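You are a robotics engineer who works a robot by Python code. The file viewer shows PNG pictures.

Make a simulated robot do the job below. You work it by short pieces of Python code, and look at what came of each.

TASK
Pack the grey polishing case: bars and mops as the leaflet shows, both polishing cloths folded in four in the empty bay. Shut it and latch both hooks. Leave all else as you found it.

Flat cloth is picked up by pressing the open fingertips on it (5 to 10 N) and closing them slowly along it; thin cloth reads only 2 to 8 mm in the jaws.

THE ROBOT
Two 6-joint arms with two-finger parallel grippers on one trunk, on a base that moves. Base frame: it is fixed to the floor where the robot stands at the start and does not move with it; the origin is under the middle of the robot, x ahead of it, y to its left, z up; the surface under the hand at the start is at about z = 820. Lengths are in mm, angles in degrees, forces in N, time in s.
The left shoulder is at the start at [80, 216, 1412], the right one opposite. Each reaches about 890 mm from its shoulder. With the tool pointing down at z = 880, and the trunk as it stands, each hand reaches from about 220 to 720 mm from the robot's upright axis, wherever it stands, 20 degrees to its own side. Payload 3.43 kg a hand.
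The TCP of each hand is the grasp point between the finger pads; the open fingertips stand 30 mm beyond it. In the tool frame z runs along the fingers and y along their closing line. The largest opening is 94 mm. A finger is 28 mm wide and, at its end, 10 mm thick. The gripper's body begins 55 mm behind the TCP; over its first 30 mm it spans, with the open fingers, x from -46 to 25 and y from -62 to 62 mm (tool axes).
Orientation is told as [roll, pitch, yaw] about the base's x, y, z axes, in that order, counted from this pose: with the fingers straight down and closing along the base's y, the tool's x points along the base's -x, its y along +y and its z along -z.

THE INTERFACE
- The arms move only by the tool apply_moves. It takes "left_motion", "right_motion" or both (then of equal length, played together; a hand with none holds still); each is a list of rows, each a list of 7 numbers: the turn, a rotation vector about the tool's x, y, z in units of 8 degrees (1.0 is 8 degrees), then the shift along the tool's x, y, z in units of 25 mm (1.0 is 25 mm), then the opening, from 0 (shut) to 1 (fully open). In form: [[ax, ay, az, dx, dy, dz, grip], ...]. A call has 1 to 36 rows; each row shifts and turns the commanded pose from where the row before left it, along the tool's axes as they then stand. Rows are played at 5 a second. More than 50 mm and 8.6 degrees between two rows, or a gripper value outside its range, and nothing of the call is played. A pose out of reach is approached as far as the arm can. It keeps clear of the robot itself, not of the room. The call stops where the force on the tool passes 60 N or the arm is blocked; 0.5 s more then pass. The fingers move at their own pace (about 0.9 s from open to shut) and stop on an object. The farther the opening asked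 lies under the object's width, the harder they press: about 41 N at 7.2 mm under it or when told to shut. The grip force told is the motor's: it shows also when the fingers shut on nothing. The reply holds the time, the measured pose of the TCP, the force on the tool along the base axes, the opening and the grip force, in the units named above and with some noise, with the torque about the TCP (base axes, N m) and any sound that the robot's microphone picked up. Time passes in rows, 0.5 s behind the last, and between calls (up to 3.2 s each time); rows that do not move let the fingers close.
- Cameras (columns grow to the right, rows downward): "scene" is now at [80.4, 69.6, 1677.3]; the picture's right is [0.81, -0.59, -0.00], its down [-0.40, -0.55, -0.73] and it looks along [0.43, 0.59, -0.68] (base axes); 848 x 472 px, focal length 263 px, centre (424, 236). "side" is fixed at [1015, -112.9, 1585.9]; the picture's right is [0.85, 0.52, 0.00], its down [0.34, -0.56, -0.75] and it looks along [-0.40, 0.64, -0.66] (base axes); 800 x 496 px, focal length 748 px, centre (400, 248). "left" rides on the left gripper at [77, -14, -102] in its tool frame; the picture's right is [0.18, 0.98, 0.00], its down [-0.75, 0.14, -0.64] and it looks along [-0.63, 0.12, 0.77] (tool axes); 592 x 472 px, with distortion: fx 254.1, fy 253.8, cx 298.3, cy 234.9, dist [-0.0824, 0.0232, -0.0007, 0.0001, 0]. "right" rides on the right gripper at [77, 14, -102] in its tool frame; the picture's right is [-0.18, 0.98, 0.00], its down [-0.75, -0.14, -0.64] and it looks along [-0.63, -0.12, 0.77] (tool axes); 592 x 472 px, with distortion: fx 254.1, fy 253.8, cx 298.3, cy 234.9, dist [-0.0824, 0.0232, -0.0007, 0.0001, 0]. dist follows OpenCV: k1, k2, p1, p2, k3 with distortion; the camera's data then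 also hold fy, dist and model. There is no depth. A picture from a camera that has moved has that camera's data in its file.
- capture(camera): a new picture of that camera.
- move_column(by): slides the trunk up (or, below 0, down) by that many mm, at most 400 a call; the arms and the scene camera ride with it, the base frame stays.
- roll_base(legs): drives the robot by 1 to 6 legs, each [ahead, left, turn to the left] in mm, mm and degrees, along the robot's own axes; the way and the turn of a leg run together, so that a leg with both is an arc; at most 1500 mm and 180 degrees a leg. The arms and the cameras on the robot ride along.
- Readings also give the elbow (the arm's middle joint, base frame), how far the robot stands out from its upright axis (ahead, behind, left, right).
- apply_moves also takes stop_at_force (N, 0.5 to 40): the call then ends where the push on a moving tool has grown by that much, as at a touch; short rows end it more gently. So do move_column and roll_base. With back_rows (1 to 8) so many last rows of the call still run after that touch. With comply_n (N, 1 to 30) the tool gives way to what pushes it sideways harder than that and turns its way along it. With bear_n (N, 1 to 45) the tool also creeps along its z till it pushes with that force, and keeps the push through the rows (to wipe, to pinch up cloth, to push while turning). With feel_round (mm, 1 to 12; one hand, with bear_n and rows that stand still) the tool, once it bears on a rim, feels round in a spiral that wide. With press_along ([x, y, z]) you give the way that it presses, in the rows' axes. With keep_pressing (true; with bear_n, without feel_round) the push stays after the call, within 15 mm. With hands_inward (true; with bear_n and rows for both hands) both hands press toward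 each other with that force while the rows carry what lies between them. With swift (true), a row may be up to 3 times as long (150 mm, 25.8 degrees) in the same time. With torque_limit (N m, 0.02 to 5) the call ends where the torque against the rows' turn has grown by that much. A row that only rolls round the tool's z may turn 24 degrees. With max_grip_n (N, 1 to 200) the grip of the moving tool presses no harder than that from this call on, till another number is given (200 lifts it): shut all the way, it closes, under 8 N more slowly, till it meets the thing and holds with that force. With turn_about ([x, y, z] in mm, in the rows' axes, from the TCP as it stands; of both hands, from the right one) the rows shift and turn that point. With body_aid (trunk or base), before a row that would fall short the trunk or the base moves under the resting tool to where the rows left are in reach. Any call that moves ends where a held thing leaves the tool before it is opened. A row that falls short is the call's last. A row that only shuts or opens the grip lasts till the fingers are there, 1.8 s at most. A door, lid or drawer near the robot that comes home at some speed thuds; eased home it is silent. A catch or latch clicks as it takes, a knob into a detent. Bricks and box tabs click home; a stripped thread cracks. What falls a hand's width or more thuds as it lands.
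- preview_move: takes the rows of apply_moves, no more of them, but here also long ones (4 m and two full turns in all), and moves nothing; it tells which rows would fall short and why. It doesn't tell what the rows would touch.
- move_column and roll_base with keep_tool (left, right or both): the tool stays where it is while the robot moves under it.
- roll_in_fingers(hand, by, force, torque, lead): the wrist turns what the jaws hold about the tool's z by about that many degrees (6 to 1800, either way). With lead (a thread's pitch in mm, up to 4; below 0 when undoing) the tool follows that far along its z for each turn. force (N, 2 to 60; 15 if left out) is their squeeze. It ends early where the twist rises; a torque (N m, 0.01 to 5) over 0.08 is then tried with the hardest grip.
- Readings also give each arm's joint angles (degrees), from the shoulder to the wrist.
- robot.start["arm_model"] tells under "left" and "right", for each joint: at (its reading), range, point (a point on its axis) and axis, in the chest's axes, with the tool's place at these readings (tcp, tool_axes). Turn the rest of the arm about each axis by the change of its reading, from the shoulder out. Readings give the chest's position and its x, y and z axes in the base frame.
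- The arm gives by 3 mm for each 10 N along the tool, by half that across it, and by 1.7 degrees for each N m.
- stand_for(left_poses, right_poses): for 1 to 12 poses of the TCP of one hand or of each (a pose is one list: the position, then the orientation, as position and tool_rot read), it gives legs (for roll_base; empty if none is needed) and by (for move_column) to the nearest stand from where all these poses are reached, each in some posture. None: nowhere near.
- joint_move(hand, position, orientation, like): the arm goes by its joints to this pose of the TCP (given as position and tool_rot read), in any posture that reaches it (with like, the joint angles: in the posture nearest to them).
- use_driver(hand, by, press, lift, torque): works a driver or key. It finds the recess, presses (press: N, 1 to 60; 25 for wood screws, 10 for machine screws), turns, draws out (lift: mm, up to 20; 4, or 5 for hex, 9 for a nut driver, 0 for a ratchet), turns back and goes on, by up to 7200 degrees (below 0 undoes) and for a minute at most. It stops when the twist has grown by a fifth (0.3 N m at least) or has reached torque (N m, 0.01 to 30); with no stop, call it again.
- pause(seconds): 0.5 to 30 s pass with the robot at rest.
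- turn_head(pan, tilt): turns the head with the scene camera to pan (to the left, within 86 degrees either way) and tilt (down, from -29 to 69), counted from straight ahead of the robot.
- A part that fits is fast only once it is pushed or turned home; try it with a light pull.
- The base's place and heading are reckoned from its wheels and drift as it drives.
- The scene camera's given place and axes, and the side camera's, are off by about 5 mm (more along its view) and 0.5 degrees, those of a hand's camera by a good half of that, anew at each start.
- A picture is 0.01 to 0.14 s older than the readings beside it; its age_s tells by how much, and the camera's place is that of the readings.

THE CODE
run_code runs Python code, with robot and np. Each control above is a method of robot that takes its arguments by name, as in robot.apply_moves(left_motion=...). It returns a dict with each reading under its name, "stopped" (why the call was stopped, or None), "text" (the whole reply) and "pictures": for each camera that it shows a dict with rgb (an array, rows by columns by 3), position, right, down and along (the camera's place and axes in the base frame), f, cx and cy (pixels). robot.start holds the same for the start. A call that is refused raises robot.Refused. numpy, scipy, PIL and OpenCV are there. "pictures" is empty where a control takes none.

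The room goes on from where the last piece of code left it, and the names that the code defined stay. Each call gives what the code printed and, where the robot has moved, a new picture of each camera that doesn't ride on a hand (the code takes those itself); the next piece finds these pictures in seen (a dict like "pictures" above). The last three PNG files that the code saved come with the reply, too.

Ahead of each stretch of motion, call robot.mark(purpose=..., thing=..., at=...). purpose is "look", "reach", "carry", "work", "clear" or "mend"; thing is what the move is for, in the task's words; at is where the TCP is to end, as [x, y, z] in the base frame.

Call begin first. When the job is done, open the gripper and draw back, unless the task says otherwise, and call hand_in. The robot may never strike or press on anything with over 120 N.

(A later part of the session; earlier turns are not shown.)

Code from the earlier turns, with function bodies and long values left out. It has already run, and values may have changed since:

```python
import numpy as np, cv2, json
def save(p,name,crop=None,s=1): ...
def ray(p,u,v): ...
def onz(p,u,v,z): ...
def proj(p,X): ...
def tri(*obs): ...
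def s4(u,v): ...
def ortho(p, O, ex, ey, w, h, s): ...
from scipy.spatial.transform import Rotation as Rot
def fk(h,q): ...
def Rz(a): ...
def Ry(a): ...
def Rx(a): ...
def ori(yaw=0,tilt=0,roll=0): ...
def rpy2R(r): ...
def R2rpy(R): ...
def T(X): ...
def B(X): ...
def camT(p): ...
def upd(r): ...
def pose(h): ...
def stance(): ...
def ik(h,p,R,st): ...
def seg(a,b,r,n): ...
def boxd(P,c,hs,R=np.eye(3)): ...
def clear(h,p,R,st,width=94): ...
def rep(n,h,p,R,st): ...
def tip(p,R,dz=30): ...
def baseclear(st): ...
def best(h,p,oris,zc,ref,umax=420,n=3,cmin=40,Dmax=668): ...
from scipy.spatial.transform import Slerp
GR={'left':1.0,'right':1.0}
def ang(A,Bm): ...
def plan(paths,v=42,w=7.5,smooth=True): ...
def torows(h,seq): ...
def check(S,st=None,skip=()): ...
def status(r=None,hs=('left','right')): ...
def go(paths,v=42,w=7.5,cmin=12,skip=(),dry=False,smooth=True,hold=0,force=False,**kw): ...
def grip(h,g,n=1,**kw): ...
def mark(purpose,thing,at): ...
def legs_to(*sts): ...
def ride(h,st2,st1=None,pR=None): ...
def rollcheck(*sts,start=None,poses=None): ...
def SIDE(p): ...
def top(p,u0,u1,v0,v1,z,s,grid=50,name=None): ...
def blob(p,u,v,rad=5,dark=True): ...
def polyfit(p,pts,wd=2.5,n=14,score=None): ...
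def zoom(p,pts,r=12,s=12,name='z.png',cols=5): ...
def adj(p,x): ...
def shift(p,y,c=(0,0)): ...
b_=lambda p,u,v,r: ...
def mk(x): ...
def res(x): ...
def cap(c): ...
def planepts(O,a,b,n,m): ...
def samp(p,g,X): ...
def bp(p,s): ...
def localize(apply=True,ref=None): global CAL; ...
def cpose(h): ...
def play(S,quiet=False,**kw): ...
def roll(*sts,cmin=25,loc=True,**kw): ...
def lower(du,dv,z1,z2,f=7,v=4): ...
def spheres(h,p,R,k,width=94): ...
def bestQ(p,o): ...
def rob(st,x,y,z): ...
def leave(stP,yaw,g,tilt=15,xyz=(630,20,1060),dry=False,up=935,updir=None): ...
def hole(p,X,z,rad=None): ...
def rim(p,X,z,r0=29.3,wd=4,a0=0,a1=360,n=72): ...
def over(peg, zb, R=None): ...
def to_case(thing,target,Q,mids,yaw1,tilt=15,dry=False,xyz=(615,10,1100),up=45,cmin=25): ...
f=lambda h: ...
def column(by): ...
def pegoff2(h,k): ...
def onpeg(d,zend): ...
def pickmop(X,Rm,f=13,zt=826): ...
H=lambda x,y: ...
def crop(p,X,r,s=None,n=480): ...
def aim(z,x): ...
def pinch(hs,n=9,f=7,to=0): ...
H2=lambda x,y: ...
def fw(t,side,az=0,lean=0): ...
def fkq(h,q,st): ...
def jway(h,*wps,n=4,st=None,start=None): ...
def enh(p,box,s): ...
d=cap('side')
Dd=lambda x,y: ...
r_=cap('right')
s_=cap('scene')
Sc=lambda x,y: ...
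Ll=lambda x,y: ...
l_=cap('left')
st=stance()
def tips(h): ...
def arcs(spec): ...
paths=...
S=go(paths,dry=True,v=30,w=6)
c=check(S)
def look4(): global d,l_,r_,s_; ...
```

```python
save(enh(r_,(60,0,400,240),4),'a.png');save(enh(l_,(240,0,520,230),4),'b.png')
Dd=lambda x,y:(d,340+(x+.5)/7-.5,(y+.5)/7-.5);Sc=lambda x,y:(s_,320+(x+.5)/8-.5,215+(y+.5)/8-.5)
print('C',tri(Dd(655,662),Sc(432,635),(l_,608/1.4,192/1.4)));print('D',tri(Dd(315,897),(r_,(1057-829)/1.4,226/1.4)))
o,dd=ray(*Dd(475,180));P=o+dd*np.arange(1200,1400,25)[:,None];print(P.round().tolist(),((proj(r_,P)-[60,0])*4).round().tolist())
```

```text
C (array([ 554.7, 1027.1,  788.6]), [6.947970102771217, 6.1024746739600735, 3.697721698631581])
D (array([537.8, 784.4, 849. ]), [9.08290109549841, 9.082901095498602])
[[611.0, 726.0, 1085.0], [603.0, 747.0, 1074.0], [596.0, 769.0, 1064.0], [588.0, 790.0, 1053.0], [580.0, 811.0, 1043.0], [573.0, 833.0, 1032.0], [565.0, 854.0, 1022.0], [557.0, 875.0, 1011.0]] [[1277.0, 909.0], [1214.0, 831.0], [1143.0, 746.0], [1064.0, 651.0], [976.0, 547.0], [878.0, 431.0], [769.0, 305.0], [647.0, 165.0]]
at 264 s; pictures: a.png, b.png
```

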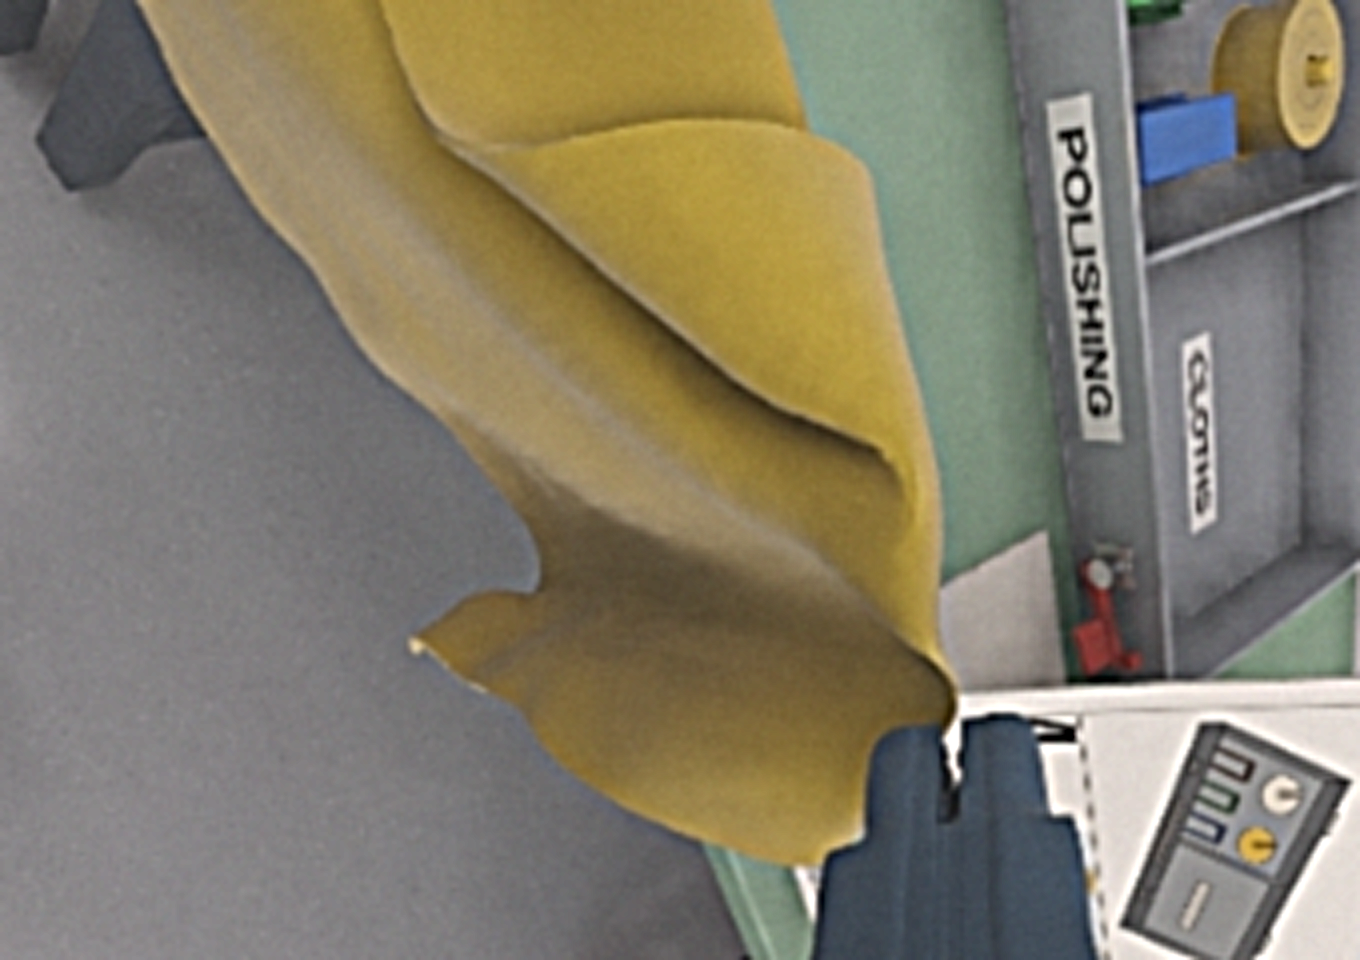

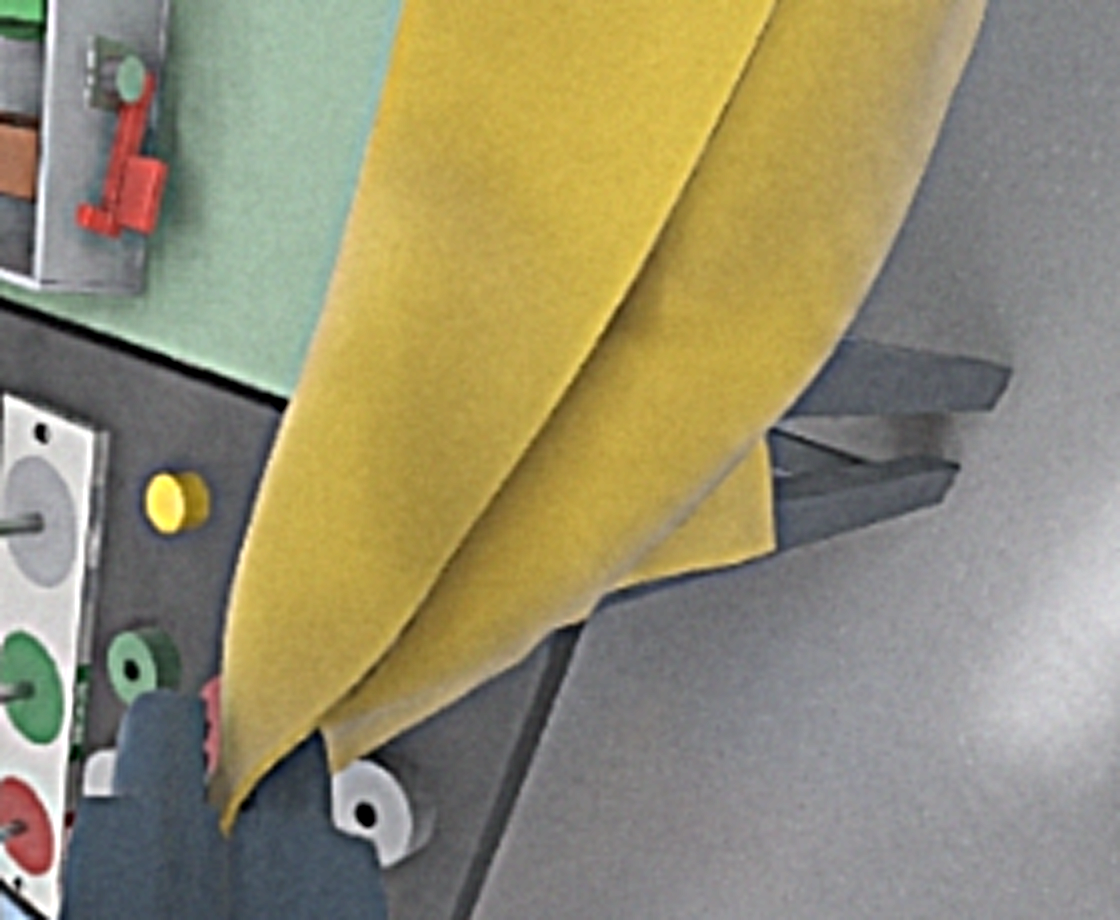

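```python
look4()
print(tips('left'),tips('right'),stance())
save(s_,'a.png',None,2) if False else None
import inspect
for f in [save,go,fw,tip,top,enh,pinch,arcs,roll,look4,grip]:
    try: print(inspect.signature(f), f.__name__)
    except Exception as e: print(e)
from PIL import Image
Image.fromarray(s_['rgb']).resize((1696,944),Image.LANCZOS).save('a.png')
Image.fromarray(d['rgb']).resize((1600,992),Image.LANCZOS).save('b.png')
Image.fromarray(np.hstack([l_['rgb'],r_['rgb']])).resize((1776,708),Image.LANCZOS).save('c.png')
```

```text
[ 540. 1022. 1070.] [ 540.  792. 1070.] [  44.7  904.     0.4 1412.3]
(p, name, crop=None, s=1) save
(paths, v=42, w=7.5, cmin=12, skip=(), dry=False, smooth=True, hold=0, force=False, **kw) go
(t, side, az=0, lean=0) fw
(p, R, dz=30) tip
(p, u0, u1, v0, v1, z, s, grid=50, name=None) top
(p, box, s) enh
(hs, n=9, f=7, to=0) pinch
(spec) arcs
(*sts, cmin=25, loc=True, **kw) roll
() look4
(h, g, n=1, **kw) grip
at 270 s; pictures: a.png, b.png, c.png
```

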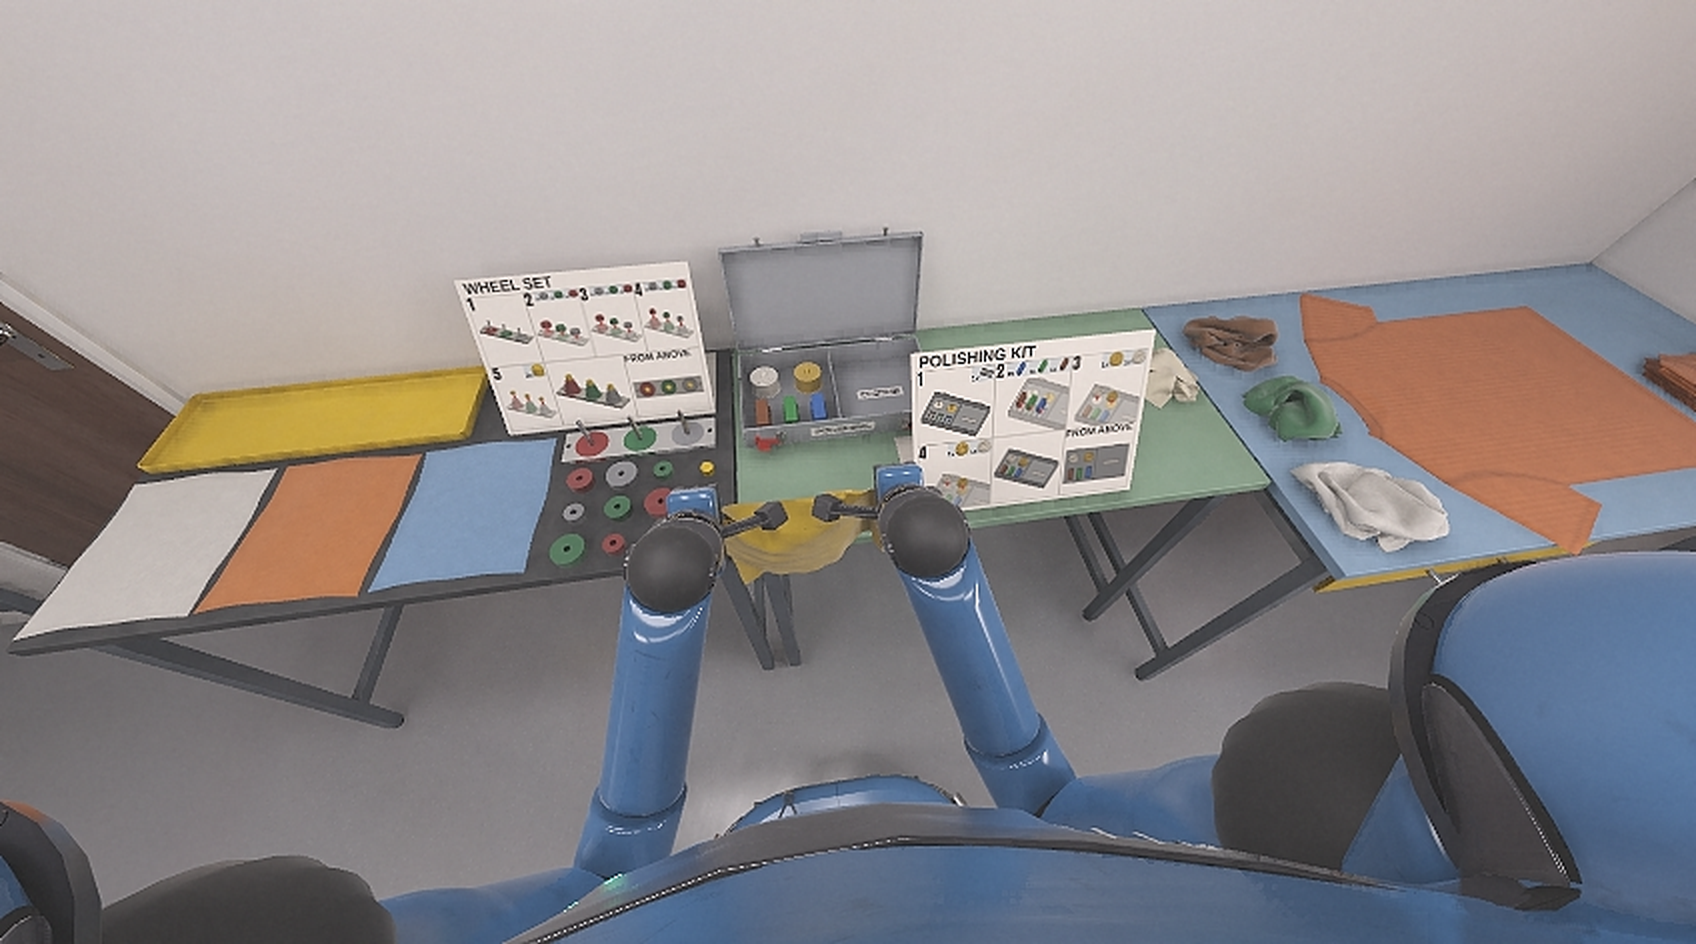

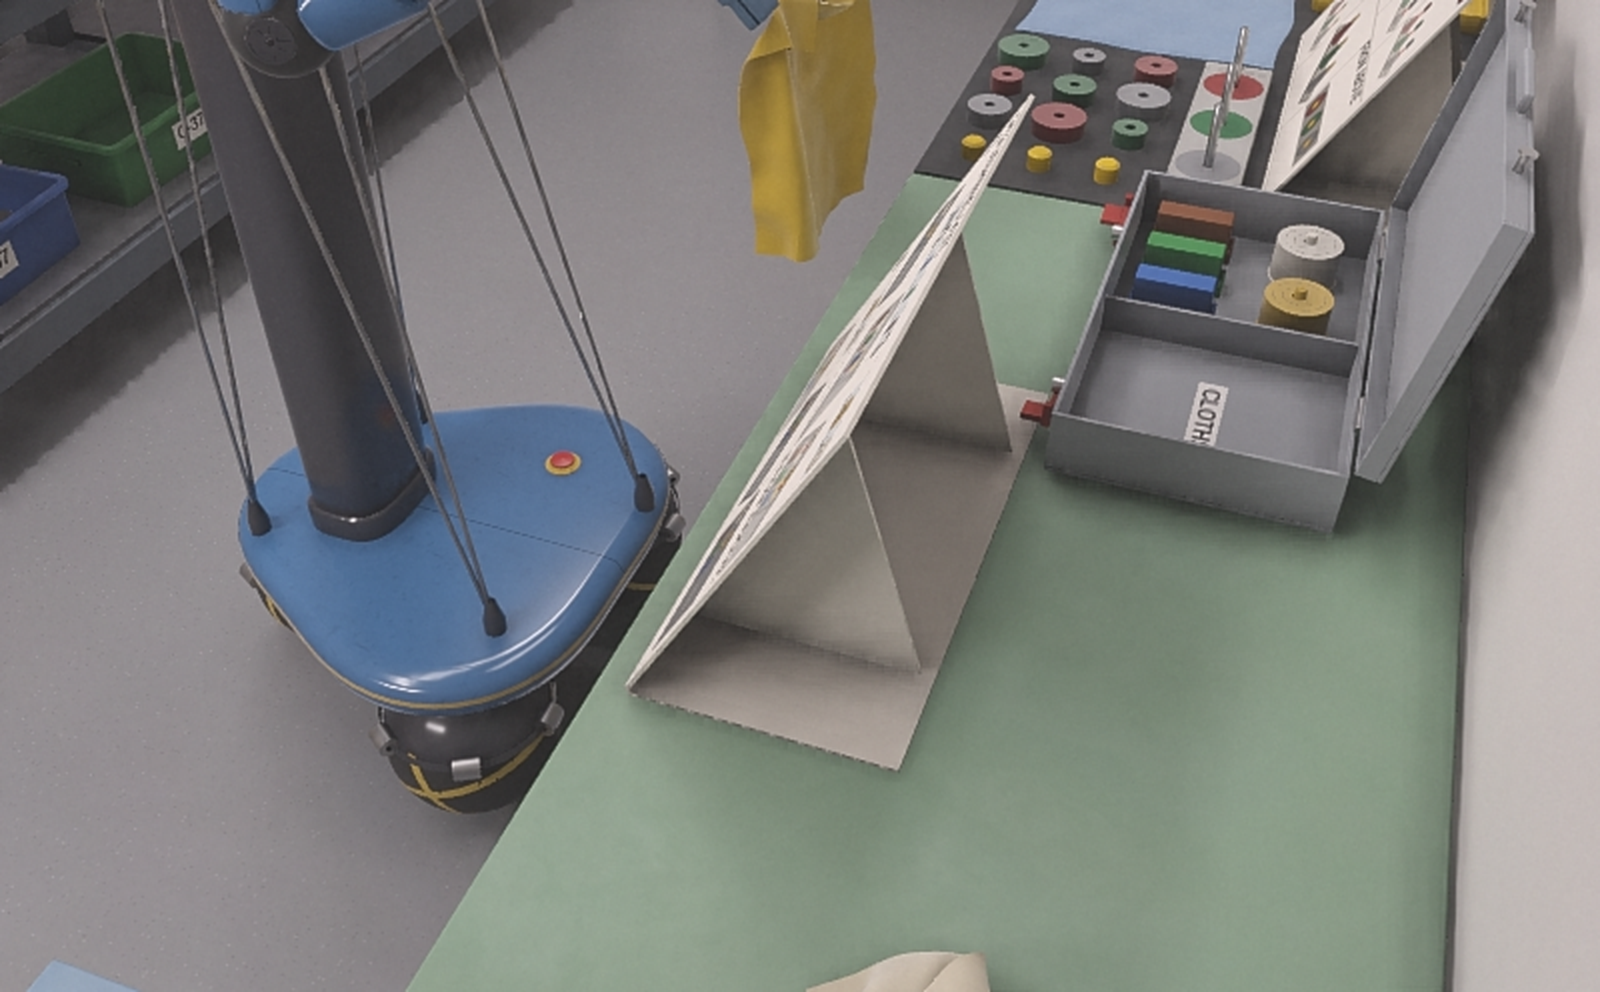

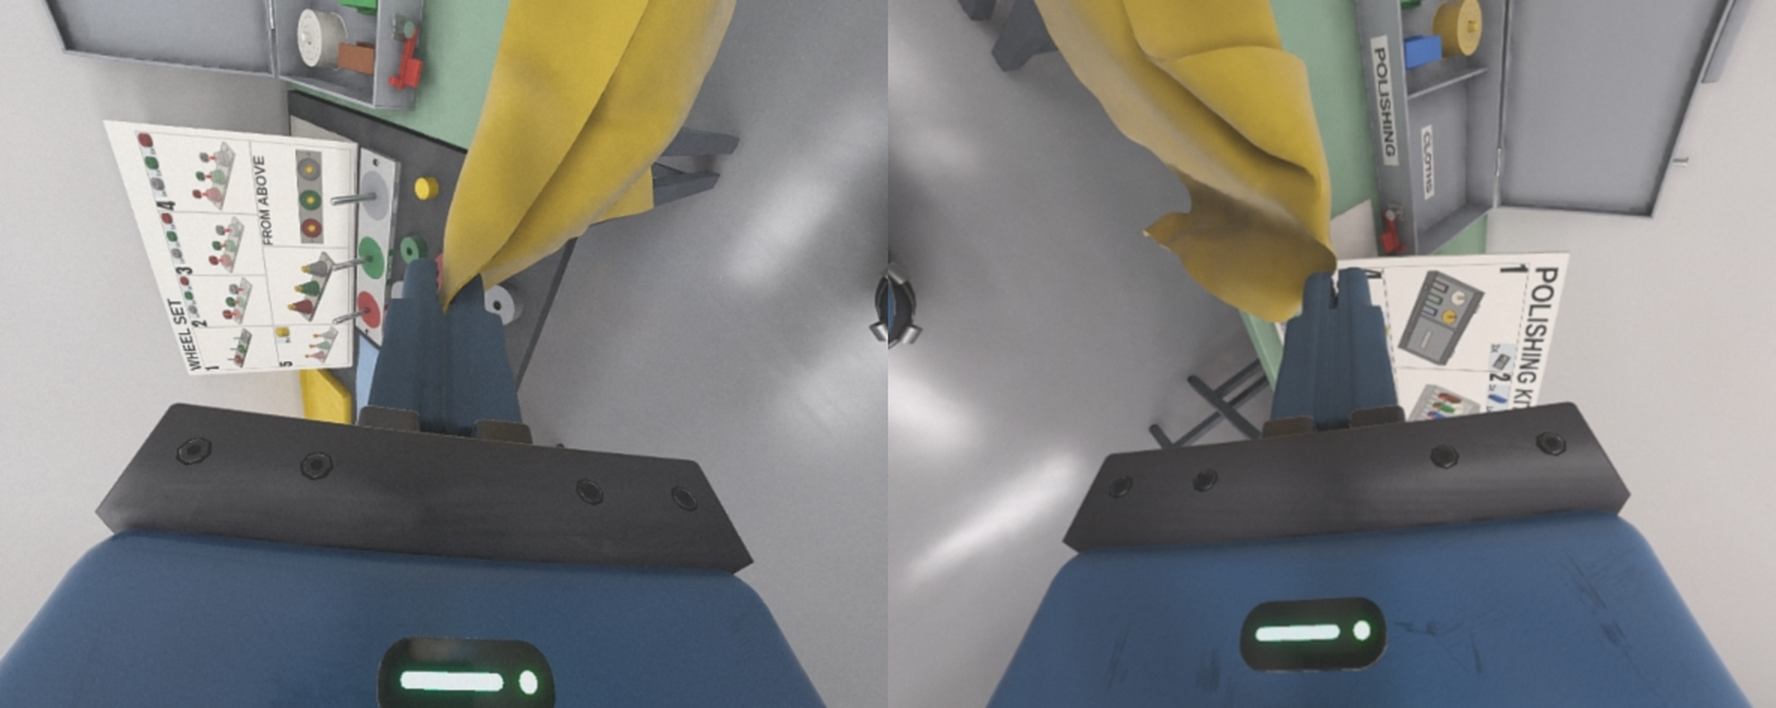

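```python
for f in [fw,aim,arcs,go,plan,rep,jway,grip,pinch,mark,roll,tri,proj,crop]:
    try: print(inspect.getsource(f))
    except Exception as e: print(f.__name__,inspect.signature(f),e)
print(proj(d,np.array([510,900,1020.])),proj(d,np.array([510,900,980.])))
st=stance()
for t in (45,60,75):
    R=fw(t,-1); rep('L%d'%t,'left',tip(np.array([500,960,1260.]),R),R,st)
for az in (50,60,70,80):
  for dn in (0,15):
    a=np.radians(az);b=np.radians(dn)
    z=np.array([np.cos(a)*np.cos(b),np.sin(a)*np.cos(b),-np.sin(b)])
    R=aim(z,np.array([0,0,1.])); rep('R%d %d'%(az,dn),'right',tip(np.array([490,820,1020.]),R),R,st)
print(pose('left'),pose('right'))
```

```text
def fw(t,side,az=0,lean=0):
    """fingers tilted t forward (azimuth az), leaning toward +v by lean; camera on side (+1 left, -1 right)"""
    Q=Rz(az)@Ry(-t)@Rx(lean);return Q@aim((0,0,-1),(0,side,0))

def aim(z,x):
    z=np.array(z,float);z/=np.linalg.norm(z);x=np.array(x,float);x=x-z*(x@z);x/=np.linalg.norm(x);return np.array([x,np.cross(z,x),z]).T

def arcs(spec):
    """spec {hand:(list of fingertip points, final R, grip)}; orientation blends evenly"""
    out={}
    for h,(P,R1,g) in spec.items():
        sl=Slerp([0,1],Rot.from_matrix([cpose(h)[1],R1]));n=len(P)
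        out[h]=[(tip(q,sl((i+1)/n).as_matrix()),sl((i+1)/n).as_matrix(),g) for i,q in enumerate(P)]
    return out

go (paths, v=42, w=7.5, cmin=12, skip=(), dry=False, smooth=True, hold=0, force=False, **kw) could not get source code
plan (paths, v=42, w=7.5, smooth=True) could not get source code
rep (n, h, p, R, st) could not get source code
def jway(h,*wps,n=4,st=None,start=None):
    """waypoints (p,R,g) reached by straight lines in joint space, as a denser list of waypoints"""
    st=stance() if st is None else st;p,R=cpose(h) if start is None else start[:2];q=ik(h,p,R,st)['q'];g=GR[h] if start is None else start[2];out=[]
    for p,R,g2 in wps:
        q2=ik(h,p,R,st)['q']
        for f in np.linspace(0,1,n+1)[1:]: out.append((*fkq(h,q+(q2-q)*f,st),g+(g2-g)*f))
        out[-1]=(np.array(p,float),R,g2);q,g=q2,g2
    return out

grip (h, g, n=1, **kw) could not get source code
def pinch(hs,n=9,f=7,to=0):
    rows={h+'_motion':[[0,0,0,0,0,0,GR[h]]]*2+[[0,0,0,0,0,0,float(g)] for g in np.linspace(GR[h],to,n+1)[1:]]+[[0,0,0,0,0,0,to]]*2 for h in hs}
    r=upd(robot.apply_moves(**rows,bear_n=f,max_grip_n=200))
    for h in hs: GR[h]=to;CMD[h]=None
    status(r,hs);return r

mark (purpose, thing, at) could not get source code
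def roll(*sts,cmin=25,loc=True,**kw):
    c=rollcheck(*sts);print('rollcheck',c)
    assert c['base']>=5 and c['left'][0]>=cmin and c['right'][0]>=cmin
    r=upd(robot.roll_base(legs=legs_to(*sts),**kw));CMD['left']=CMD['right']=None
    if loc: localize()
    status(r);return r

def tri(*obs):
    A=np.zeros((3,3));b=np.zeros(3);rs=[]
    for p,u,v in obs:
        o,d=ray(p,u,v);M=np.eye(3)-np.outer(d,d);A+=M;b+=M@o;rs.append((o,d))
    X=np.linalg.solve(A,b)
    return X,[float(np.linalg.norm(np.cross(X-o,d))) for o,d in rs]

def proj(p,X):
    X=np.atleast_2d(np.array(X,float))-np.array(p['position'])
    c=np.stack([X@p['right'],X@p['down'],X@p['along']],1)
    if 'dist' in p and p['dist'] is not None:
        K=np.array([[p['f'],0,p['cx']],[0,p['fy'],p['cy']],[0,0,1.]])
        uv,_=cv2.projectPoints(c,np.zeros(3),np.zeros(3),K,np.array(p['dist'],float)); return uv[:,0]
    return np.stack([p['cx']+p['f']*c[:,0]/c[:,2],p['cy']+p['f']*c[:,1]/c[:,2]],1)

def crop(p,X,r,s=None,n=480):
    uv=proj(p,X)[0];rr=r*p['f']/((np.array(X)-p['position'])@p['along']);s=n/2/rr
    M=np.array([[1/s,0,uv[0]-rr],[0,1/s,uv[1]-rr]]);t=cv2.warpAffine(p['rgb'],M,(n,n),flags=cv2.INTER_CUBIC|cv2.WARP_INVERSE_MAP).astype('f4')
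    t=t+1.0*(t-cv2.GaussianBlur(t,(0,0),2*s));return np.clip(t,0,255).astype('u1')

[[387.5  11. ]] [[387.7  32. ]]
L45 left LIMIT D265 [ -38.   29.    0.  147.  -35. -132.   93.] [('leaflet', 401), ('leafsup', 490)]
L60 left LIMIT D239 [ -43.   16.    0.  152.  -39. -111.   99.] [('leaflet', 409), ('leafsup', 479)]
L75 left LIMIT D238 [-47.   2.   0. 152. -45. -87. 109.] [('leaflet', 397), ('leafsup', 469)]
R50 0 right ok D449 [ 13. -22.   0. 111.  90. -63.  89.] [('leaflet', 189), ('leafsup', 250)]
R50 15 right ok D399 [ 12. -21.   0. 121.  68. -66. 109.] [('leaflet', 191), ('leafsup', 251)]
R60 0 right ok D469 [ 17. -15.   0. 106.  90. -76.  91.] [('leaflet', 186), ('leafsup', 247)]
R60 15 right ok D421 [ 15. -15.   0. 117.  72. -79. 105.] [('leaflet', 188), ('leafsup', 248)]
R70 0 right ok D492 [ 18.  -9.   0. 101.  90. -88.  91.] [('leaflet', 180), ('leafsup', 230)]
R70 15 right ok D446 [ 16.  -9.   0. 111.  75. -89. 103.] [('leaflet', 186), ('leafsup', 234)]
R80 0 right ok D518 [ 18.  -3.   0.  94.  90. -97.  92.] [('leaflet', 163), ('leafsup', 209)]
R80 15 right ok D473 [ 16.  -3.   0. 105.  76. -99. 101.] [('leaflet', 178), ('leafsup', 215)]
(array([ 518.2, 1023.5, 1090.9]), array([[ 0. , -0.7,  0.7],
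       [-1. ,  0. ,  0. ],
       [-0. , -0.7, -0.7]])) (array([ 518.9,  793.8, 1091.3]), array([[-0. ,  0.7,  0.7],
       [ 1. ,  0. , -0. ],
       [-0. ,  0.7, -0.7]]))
at 270 s; pictures: none, as the robot has not moved
```

```python
for P in ([570,930,1250],[590,930,1260],[600,900,1260]):
  for t in (45,60):
    R=fw(t,-1); rep('L%d %s'%(t,P),'left',tip(np.array(P,float),R),R,st)
def hz(az,dn):
    a=np.radians(az);b=np.radians(dn)
    return aim(np.array([np.cos(a)*np.cos(b),np.sin(a)*np.cos(b),-np.sin(b)]),np.array([0,0,1.]))
for az in (60,75,90):
    R=hz(az,0); rep('R%d'%(az),'right',tip(np.array([580,790,1010.]),R),R,st)
print(proj(d,np.array([590,880,1010.])),proj(s_,np.array([590,880,1010.])),GR)
```

```text
L45 [570, 930, 1250] left LIMIT D339 [ -35.   31.    0.  133.  -28. -121.  100.] [('leaflet', 338), ('leafsup', 428)]
L60 [570, 930, 1250] left ok D312 [ -38.   20.    0.  139.  -33. -103.  103.] [('leaflet', 338), ('leafsup', 418)]
L45 [590, 930, 1260] left LIMIT D356 [ -33.   34.    0.  130.  -26. -121.  100.] [('leaflet', 334), ('leafsup', 425)]
L60 [590, 930, 1260] left ok D327 [ -36.   23.    0.  136.  -31. -102.  102.] [('leaflet', 328), ('leafsup', 415)]
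L45 [600, 900, 1260] left LIMIT D381 [ -36.   36.    0.  125.  -28. -118.  103.] [('leaflet', 311), ('leafsup', 401)]
L60 [600, 900, 1260] left ok D353 [ -39.   26.    0.  131.  -34. -101.  105.] [('leaflet', 303), ('leafsup', 390)]
R60 right ok D535 [ 17.  -0.   0.  90.  90. -77.  89.] [('leaflet', 98), ('leafsup', 153)]
R75 right ok D577 [ 18.  10.   0.  78.  90. -93.  87.] [('leaflet', 89), ('leafsup', 125)]
R90 right ok D621 [  17.   21.    0.   62.   88. -106.   82.] [('leaflet', 65), ('leafsup', 89)]
[[425.9  27.8]] [[411.2 244.6]] {'left': 0.0, 'right': 0.0}
at 270 s; pictures: none, as the robot has not moved
```

```python
RL=fw(60,-1);RR=hz(68,0)
A=arcs({'left':([np.array(q,float) for q in [(548,1010,1110),(560,985,1165),(572,955,1215),(580,935,1255)]],RL,0),
        'right':([np.array(q,float) for q in [(542,800,1055),(546,808,1040),(546,790,1025),(545,765,1012)]],RR,0)})
gs=[0,0.25,0.7,0.8]
A['right']=[(p,R,g) for (p,R,_),g in zip(A['right'],gs)]
go(A,dry=True)
```

```text
check {'left': {'rows': 15, 'clear': (338, 'leaflet', 14), 'D': 321, 'bad': []}, 'right': {'rows': 15, 'clear': (127, 'leaflet', 14), 'D': 539, 'bad': []}, 'arms': 16}
at 270 s; pictures: none, as the robot has not moved
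```

```python
mark('reach','yellow polishing cloth, second corner',A['right'][-1][0])
go(A)
def show3(n='c.png'):
    look4()
    Image.fromarray(np.hstack([l_['rgb'],r_['rgb']])).resize((1776,708),Image.LANCZOS).save(n)
show3()
Image.fromarray(s_['rgb'][120:400,250:600]).resize((1400,1120),Image.LANCZOS).save('a.png')
Image.fromarray(d['rgb'][0:200,300:560]).resize((1300,1000),Image.LANCZOS).save('b.png')
```

```text
left [ 554.   936.4 1269.7] [-60.   -0.1  90. ] w 4.4 g 41.3 F [-1.2 -1.4  1. ]
right [ 533.9  738.3 1012.2] [ -31.2   89.8 -143.2] w 74.9 g 0.0 F [-0.6  0.2  2.3]
t 273.8 stopped None stance [  44.8  904.1    0.4 1412.3]
  > left joints allow a turn about the tool's z of: [270.0, -70.0]
  > right joints allow a turn about the tool's z of: [80.0, -260.0]
  > stops so far: 1
at 277 s; pictures: scene, side, c.png, a.png, b.png
```

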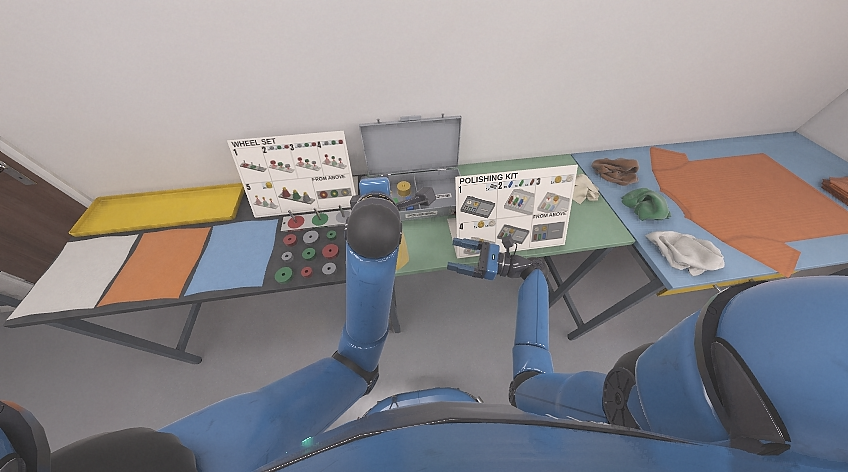

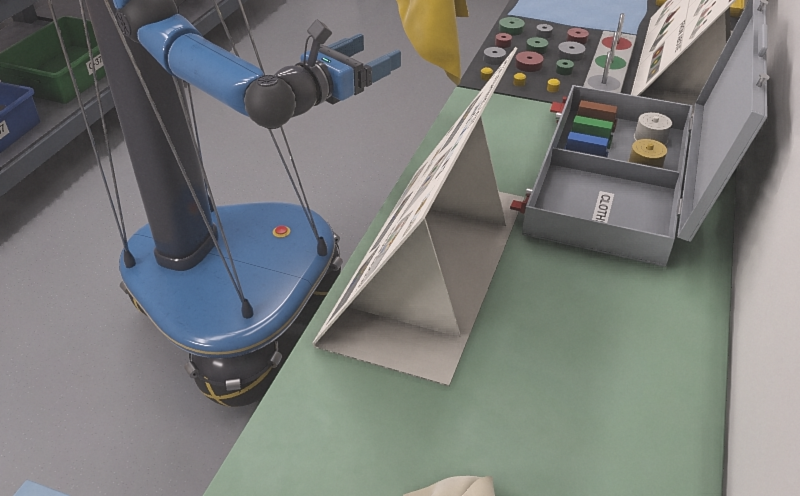

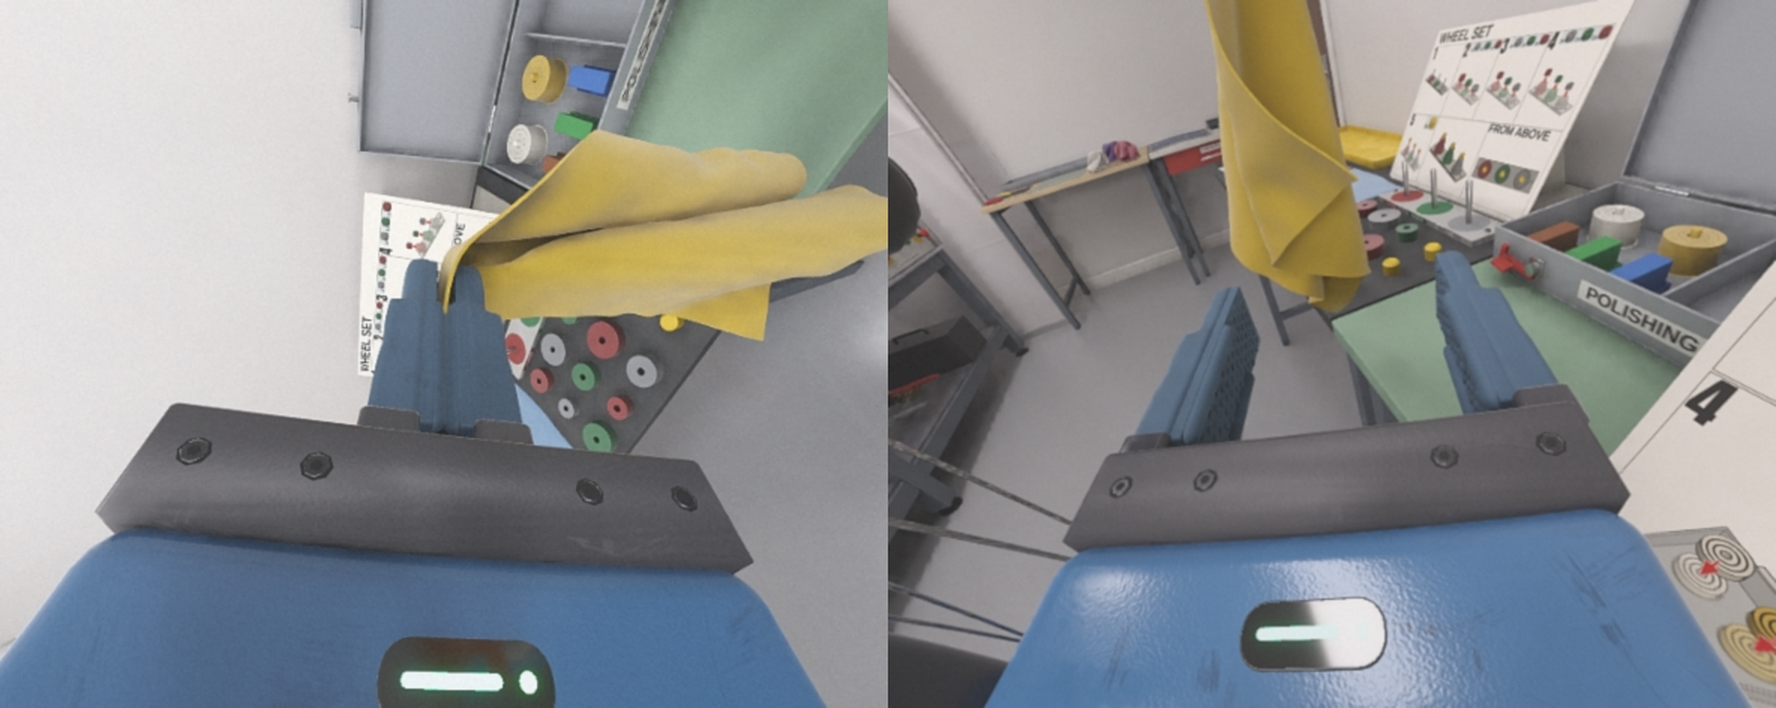

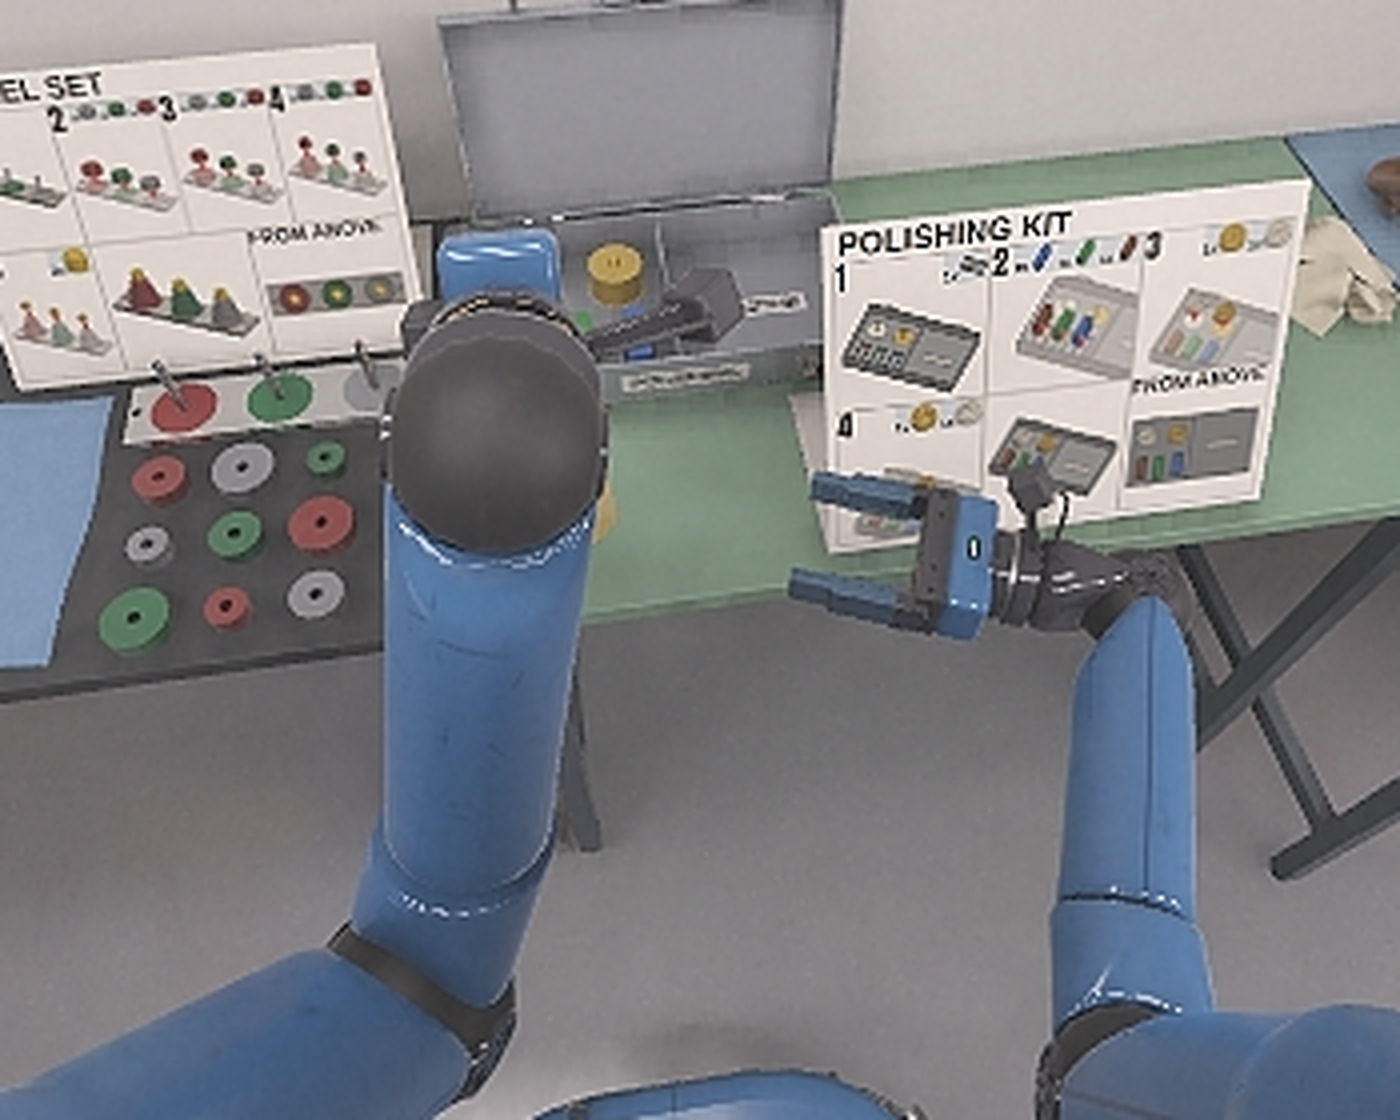

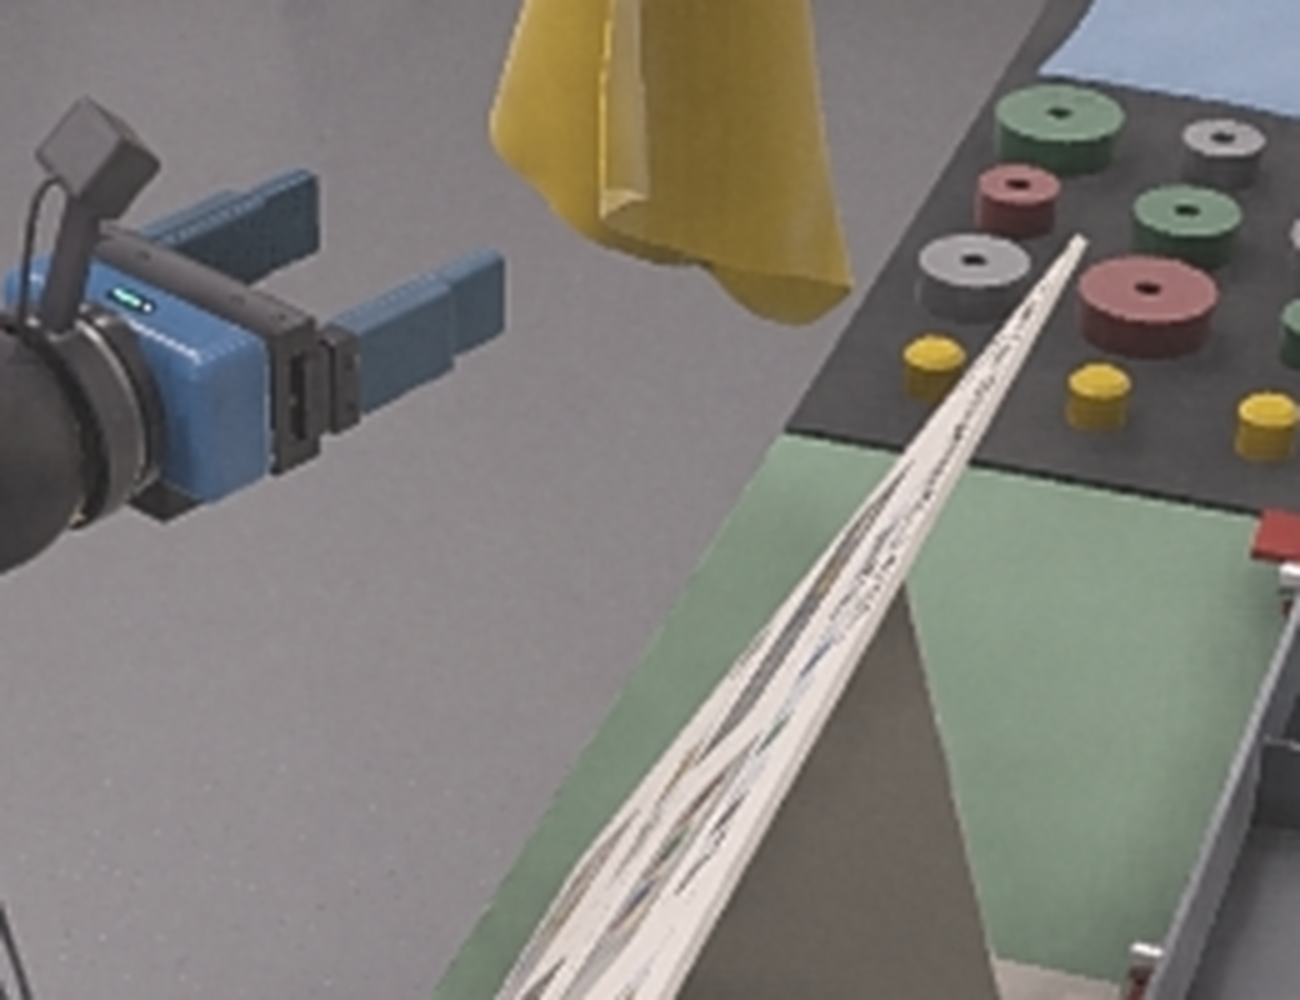

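```python
show3()
Image.fromarray(r_['rgb'][0:240,160:400]).resize((1200,1200),Image.LANCZOS).save('a.png')
Image.fromarray(d['rgb'][0:200,300:560]).resize((1300,1000),Image.LANCZOS).save('b.png')
```

```text
at 283 s; pictures: c.png, a.png, b.png
```

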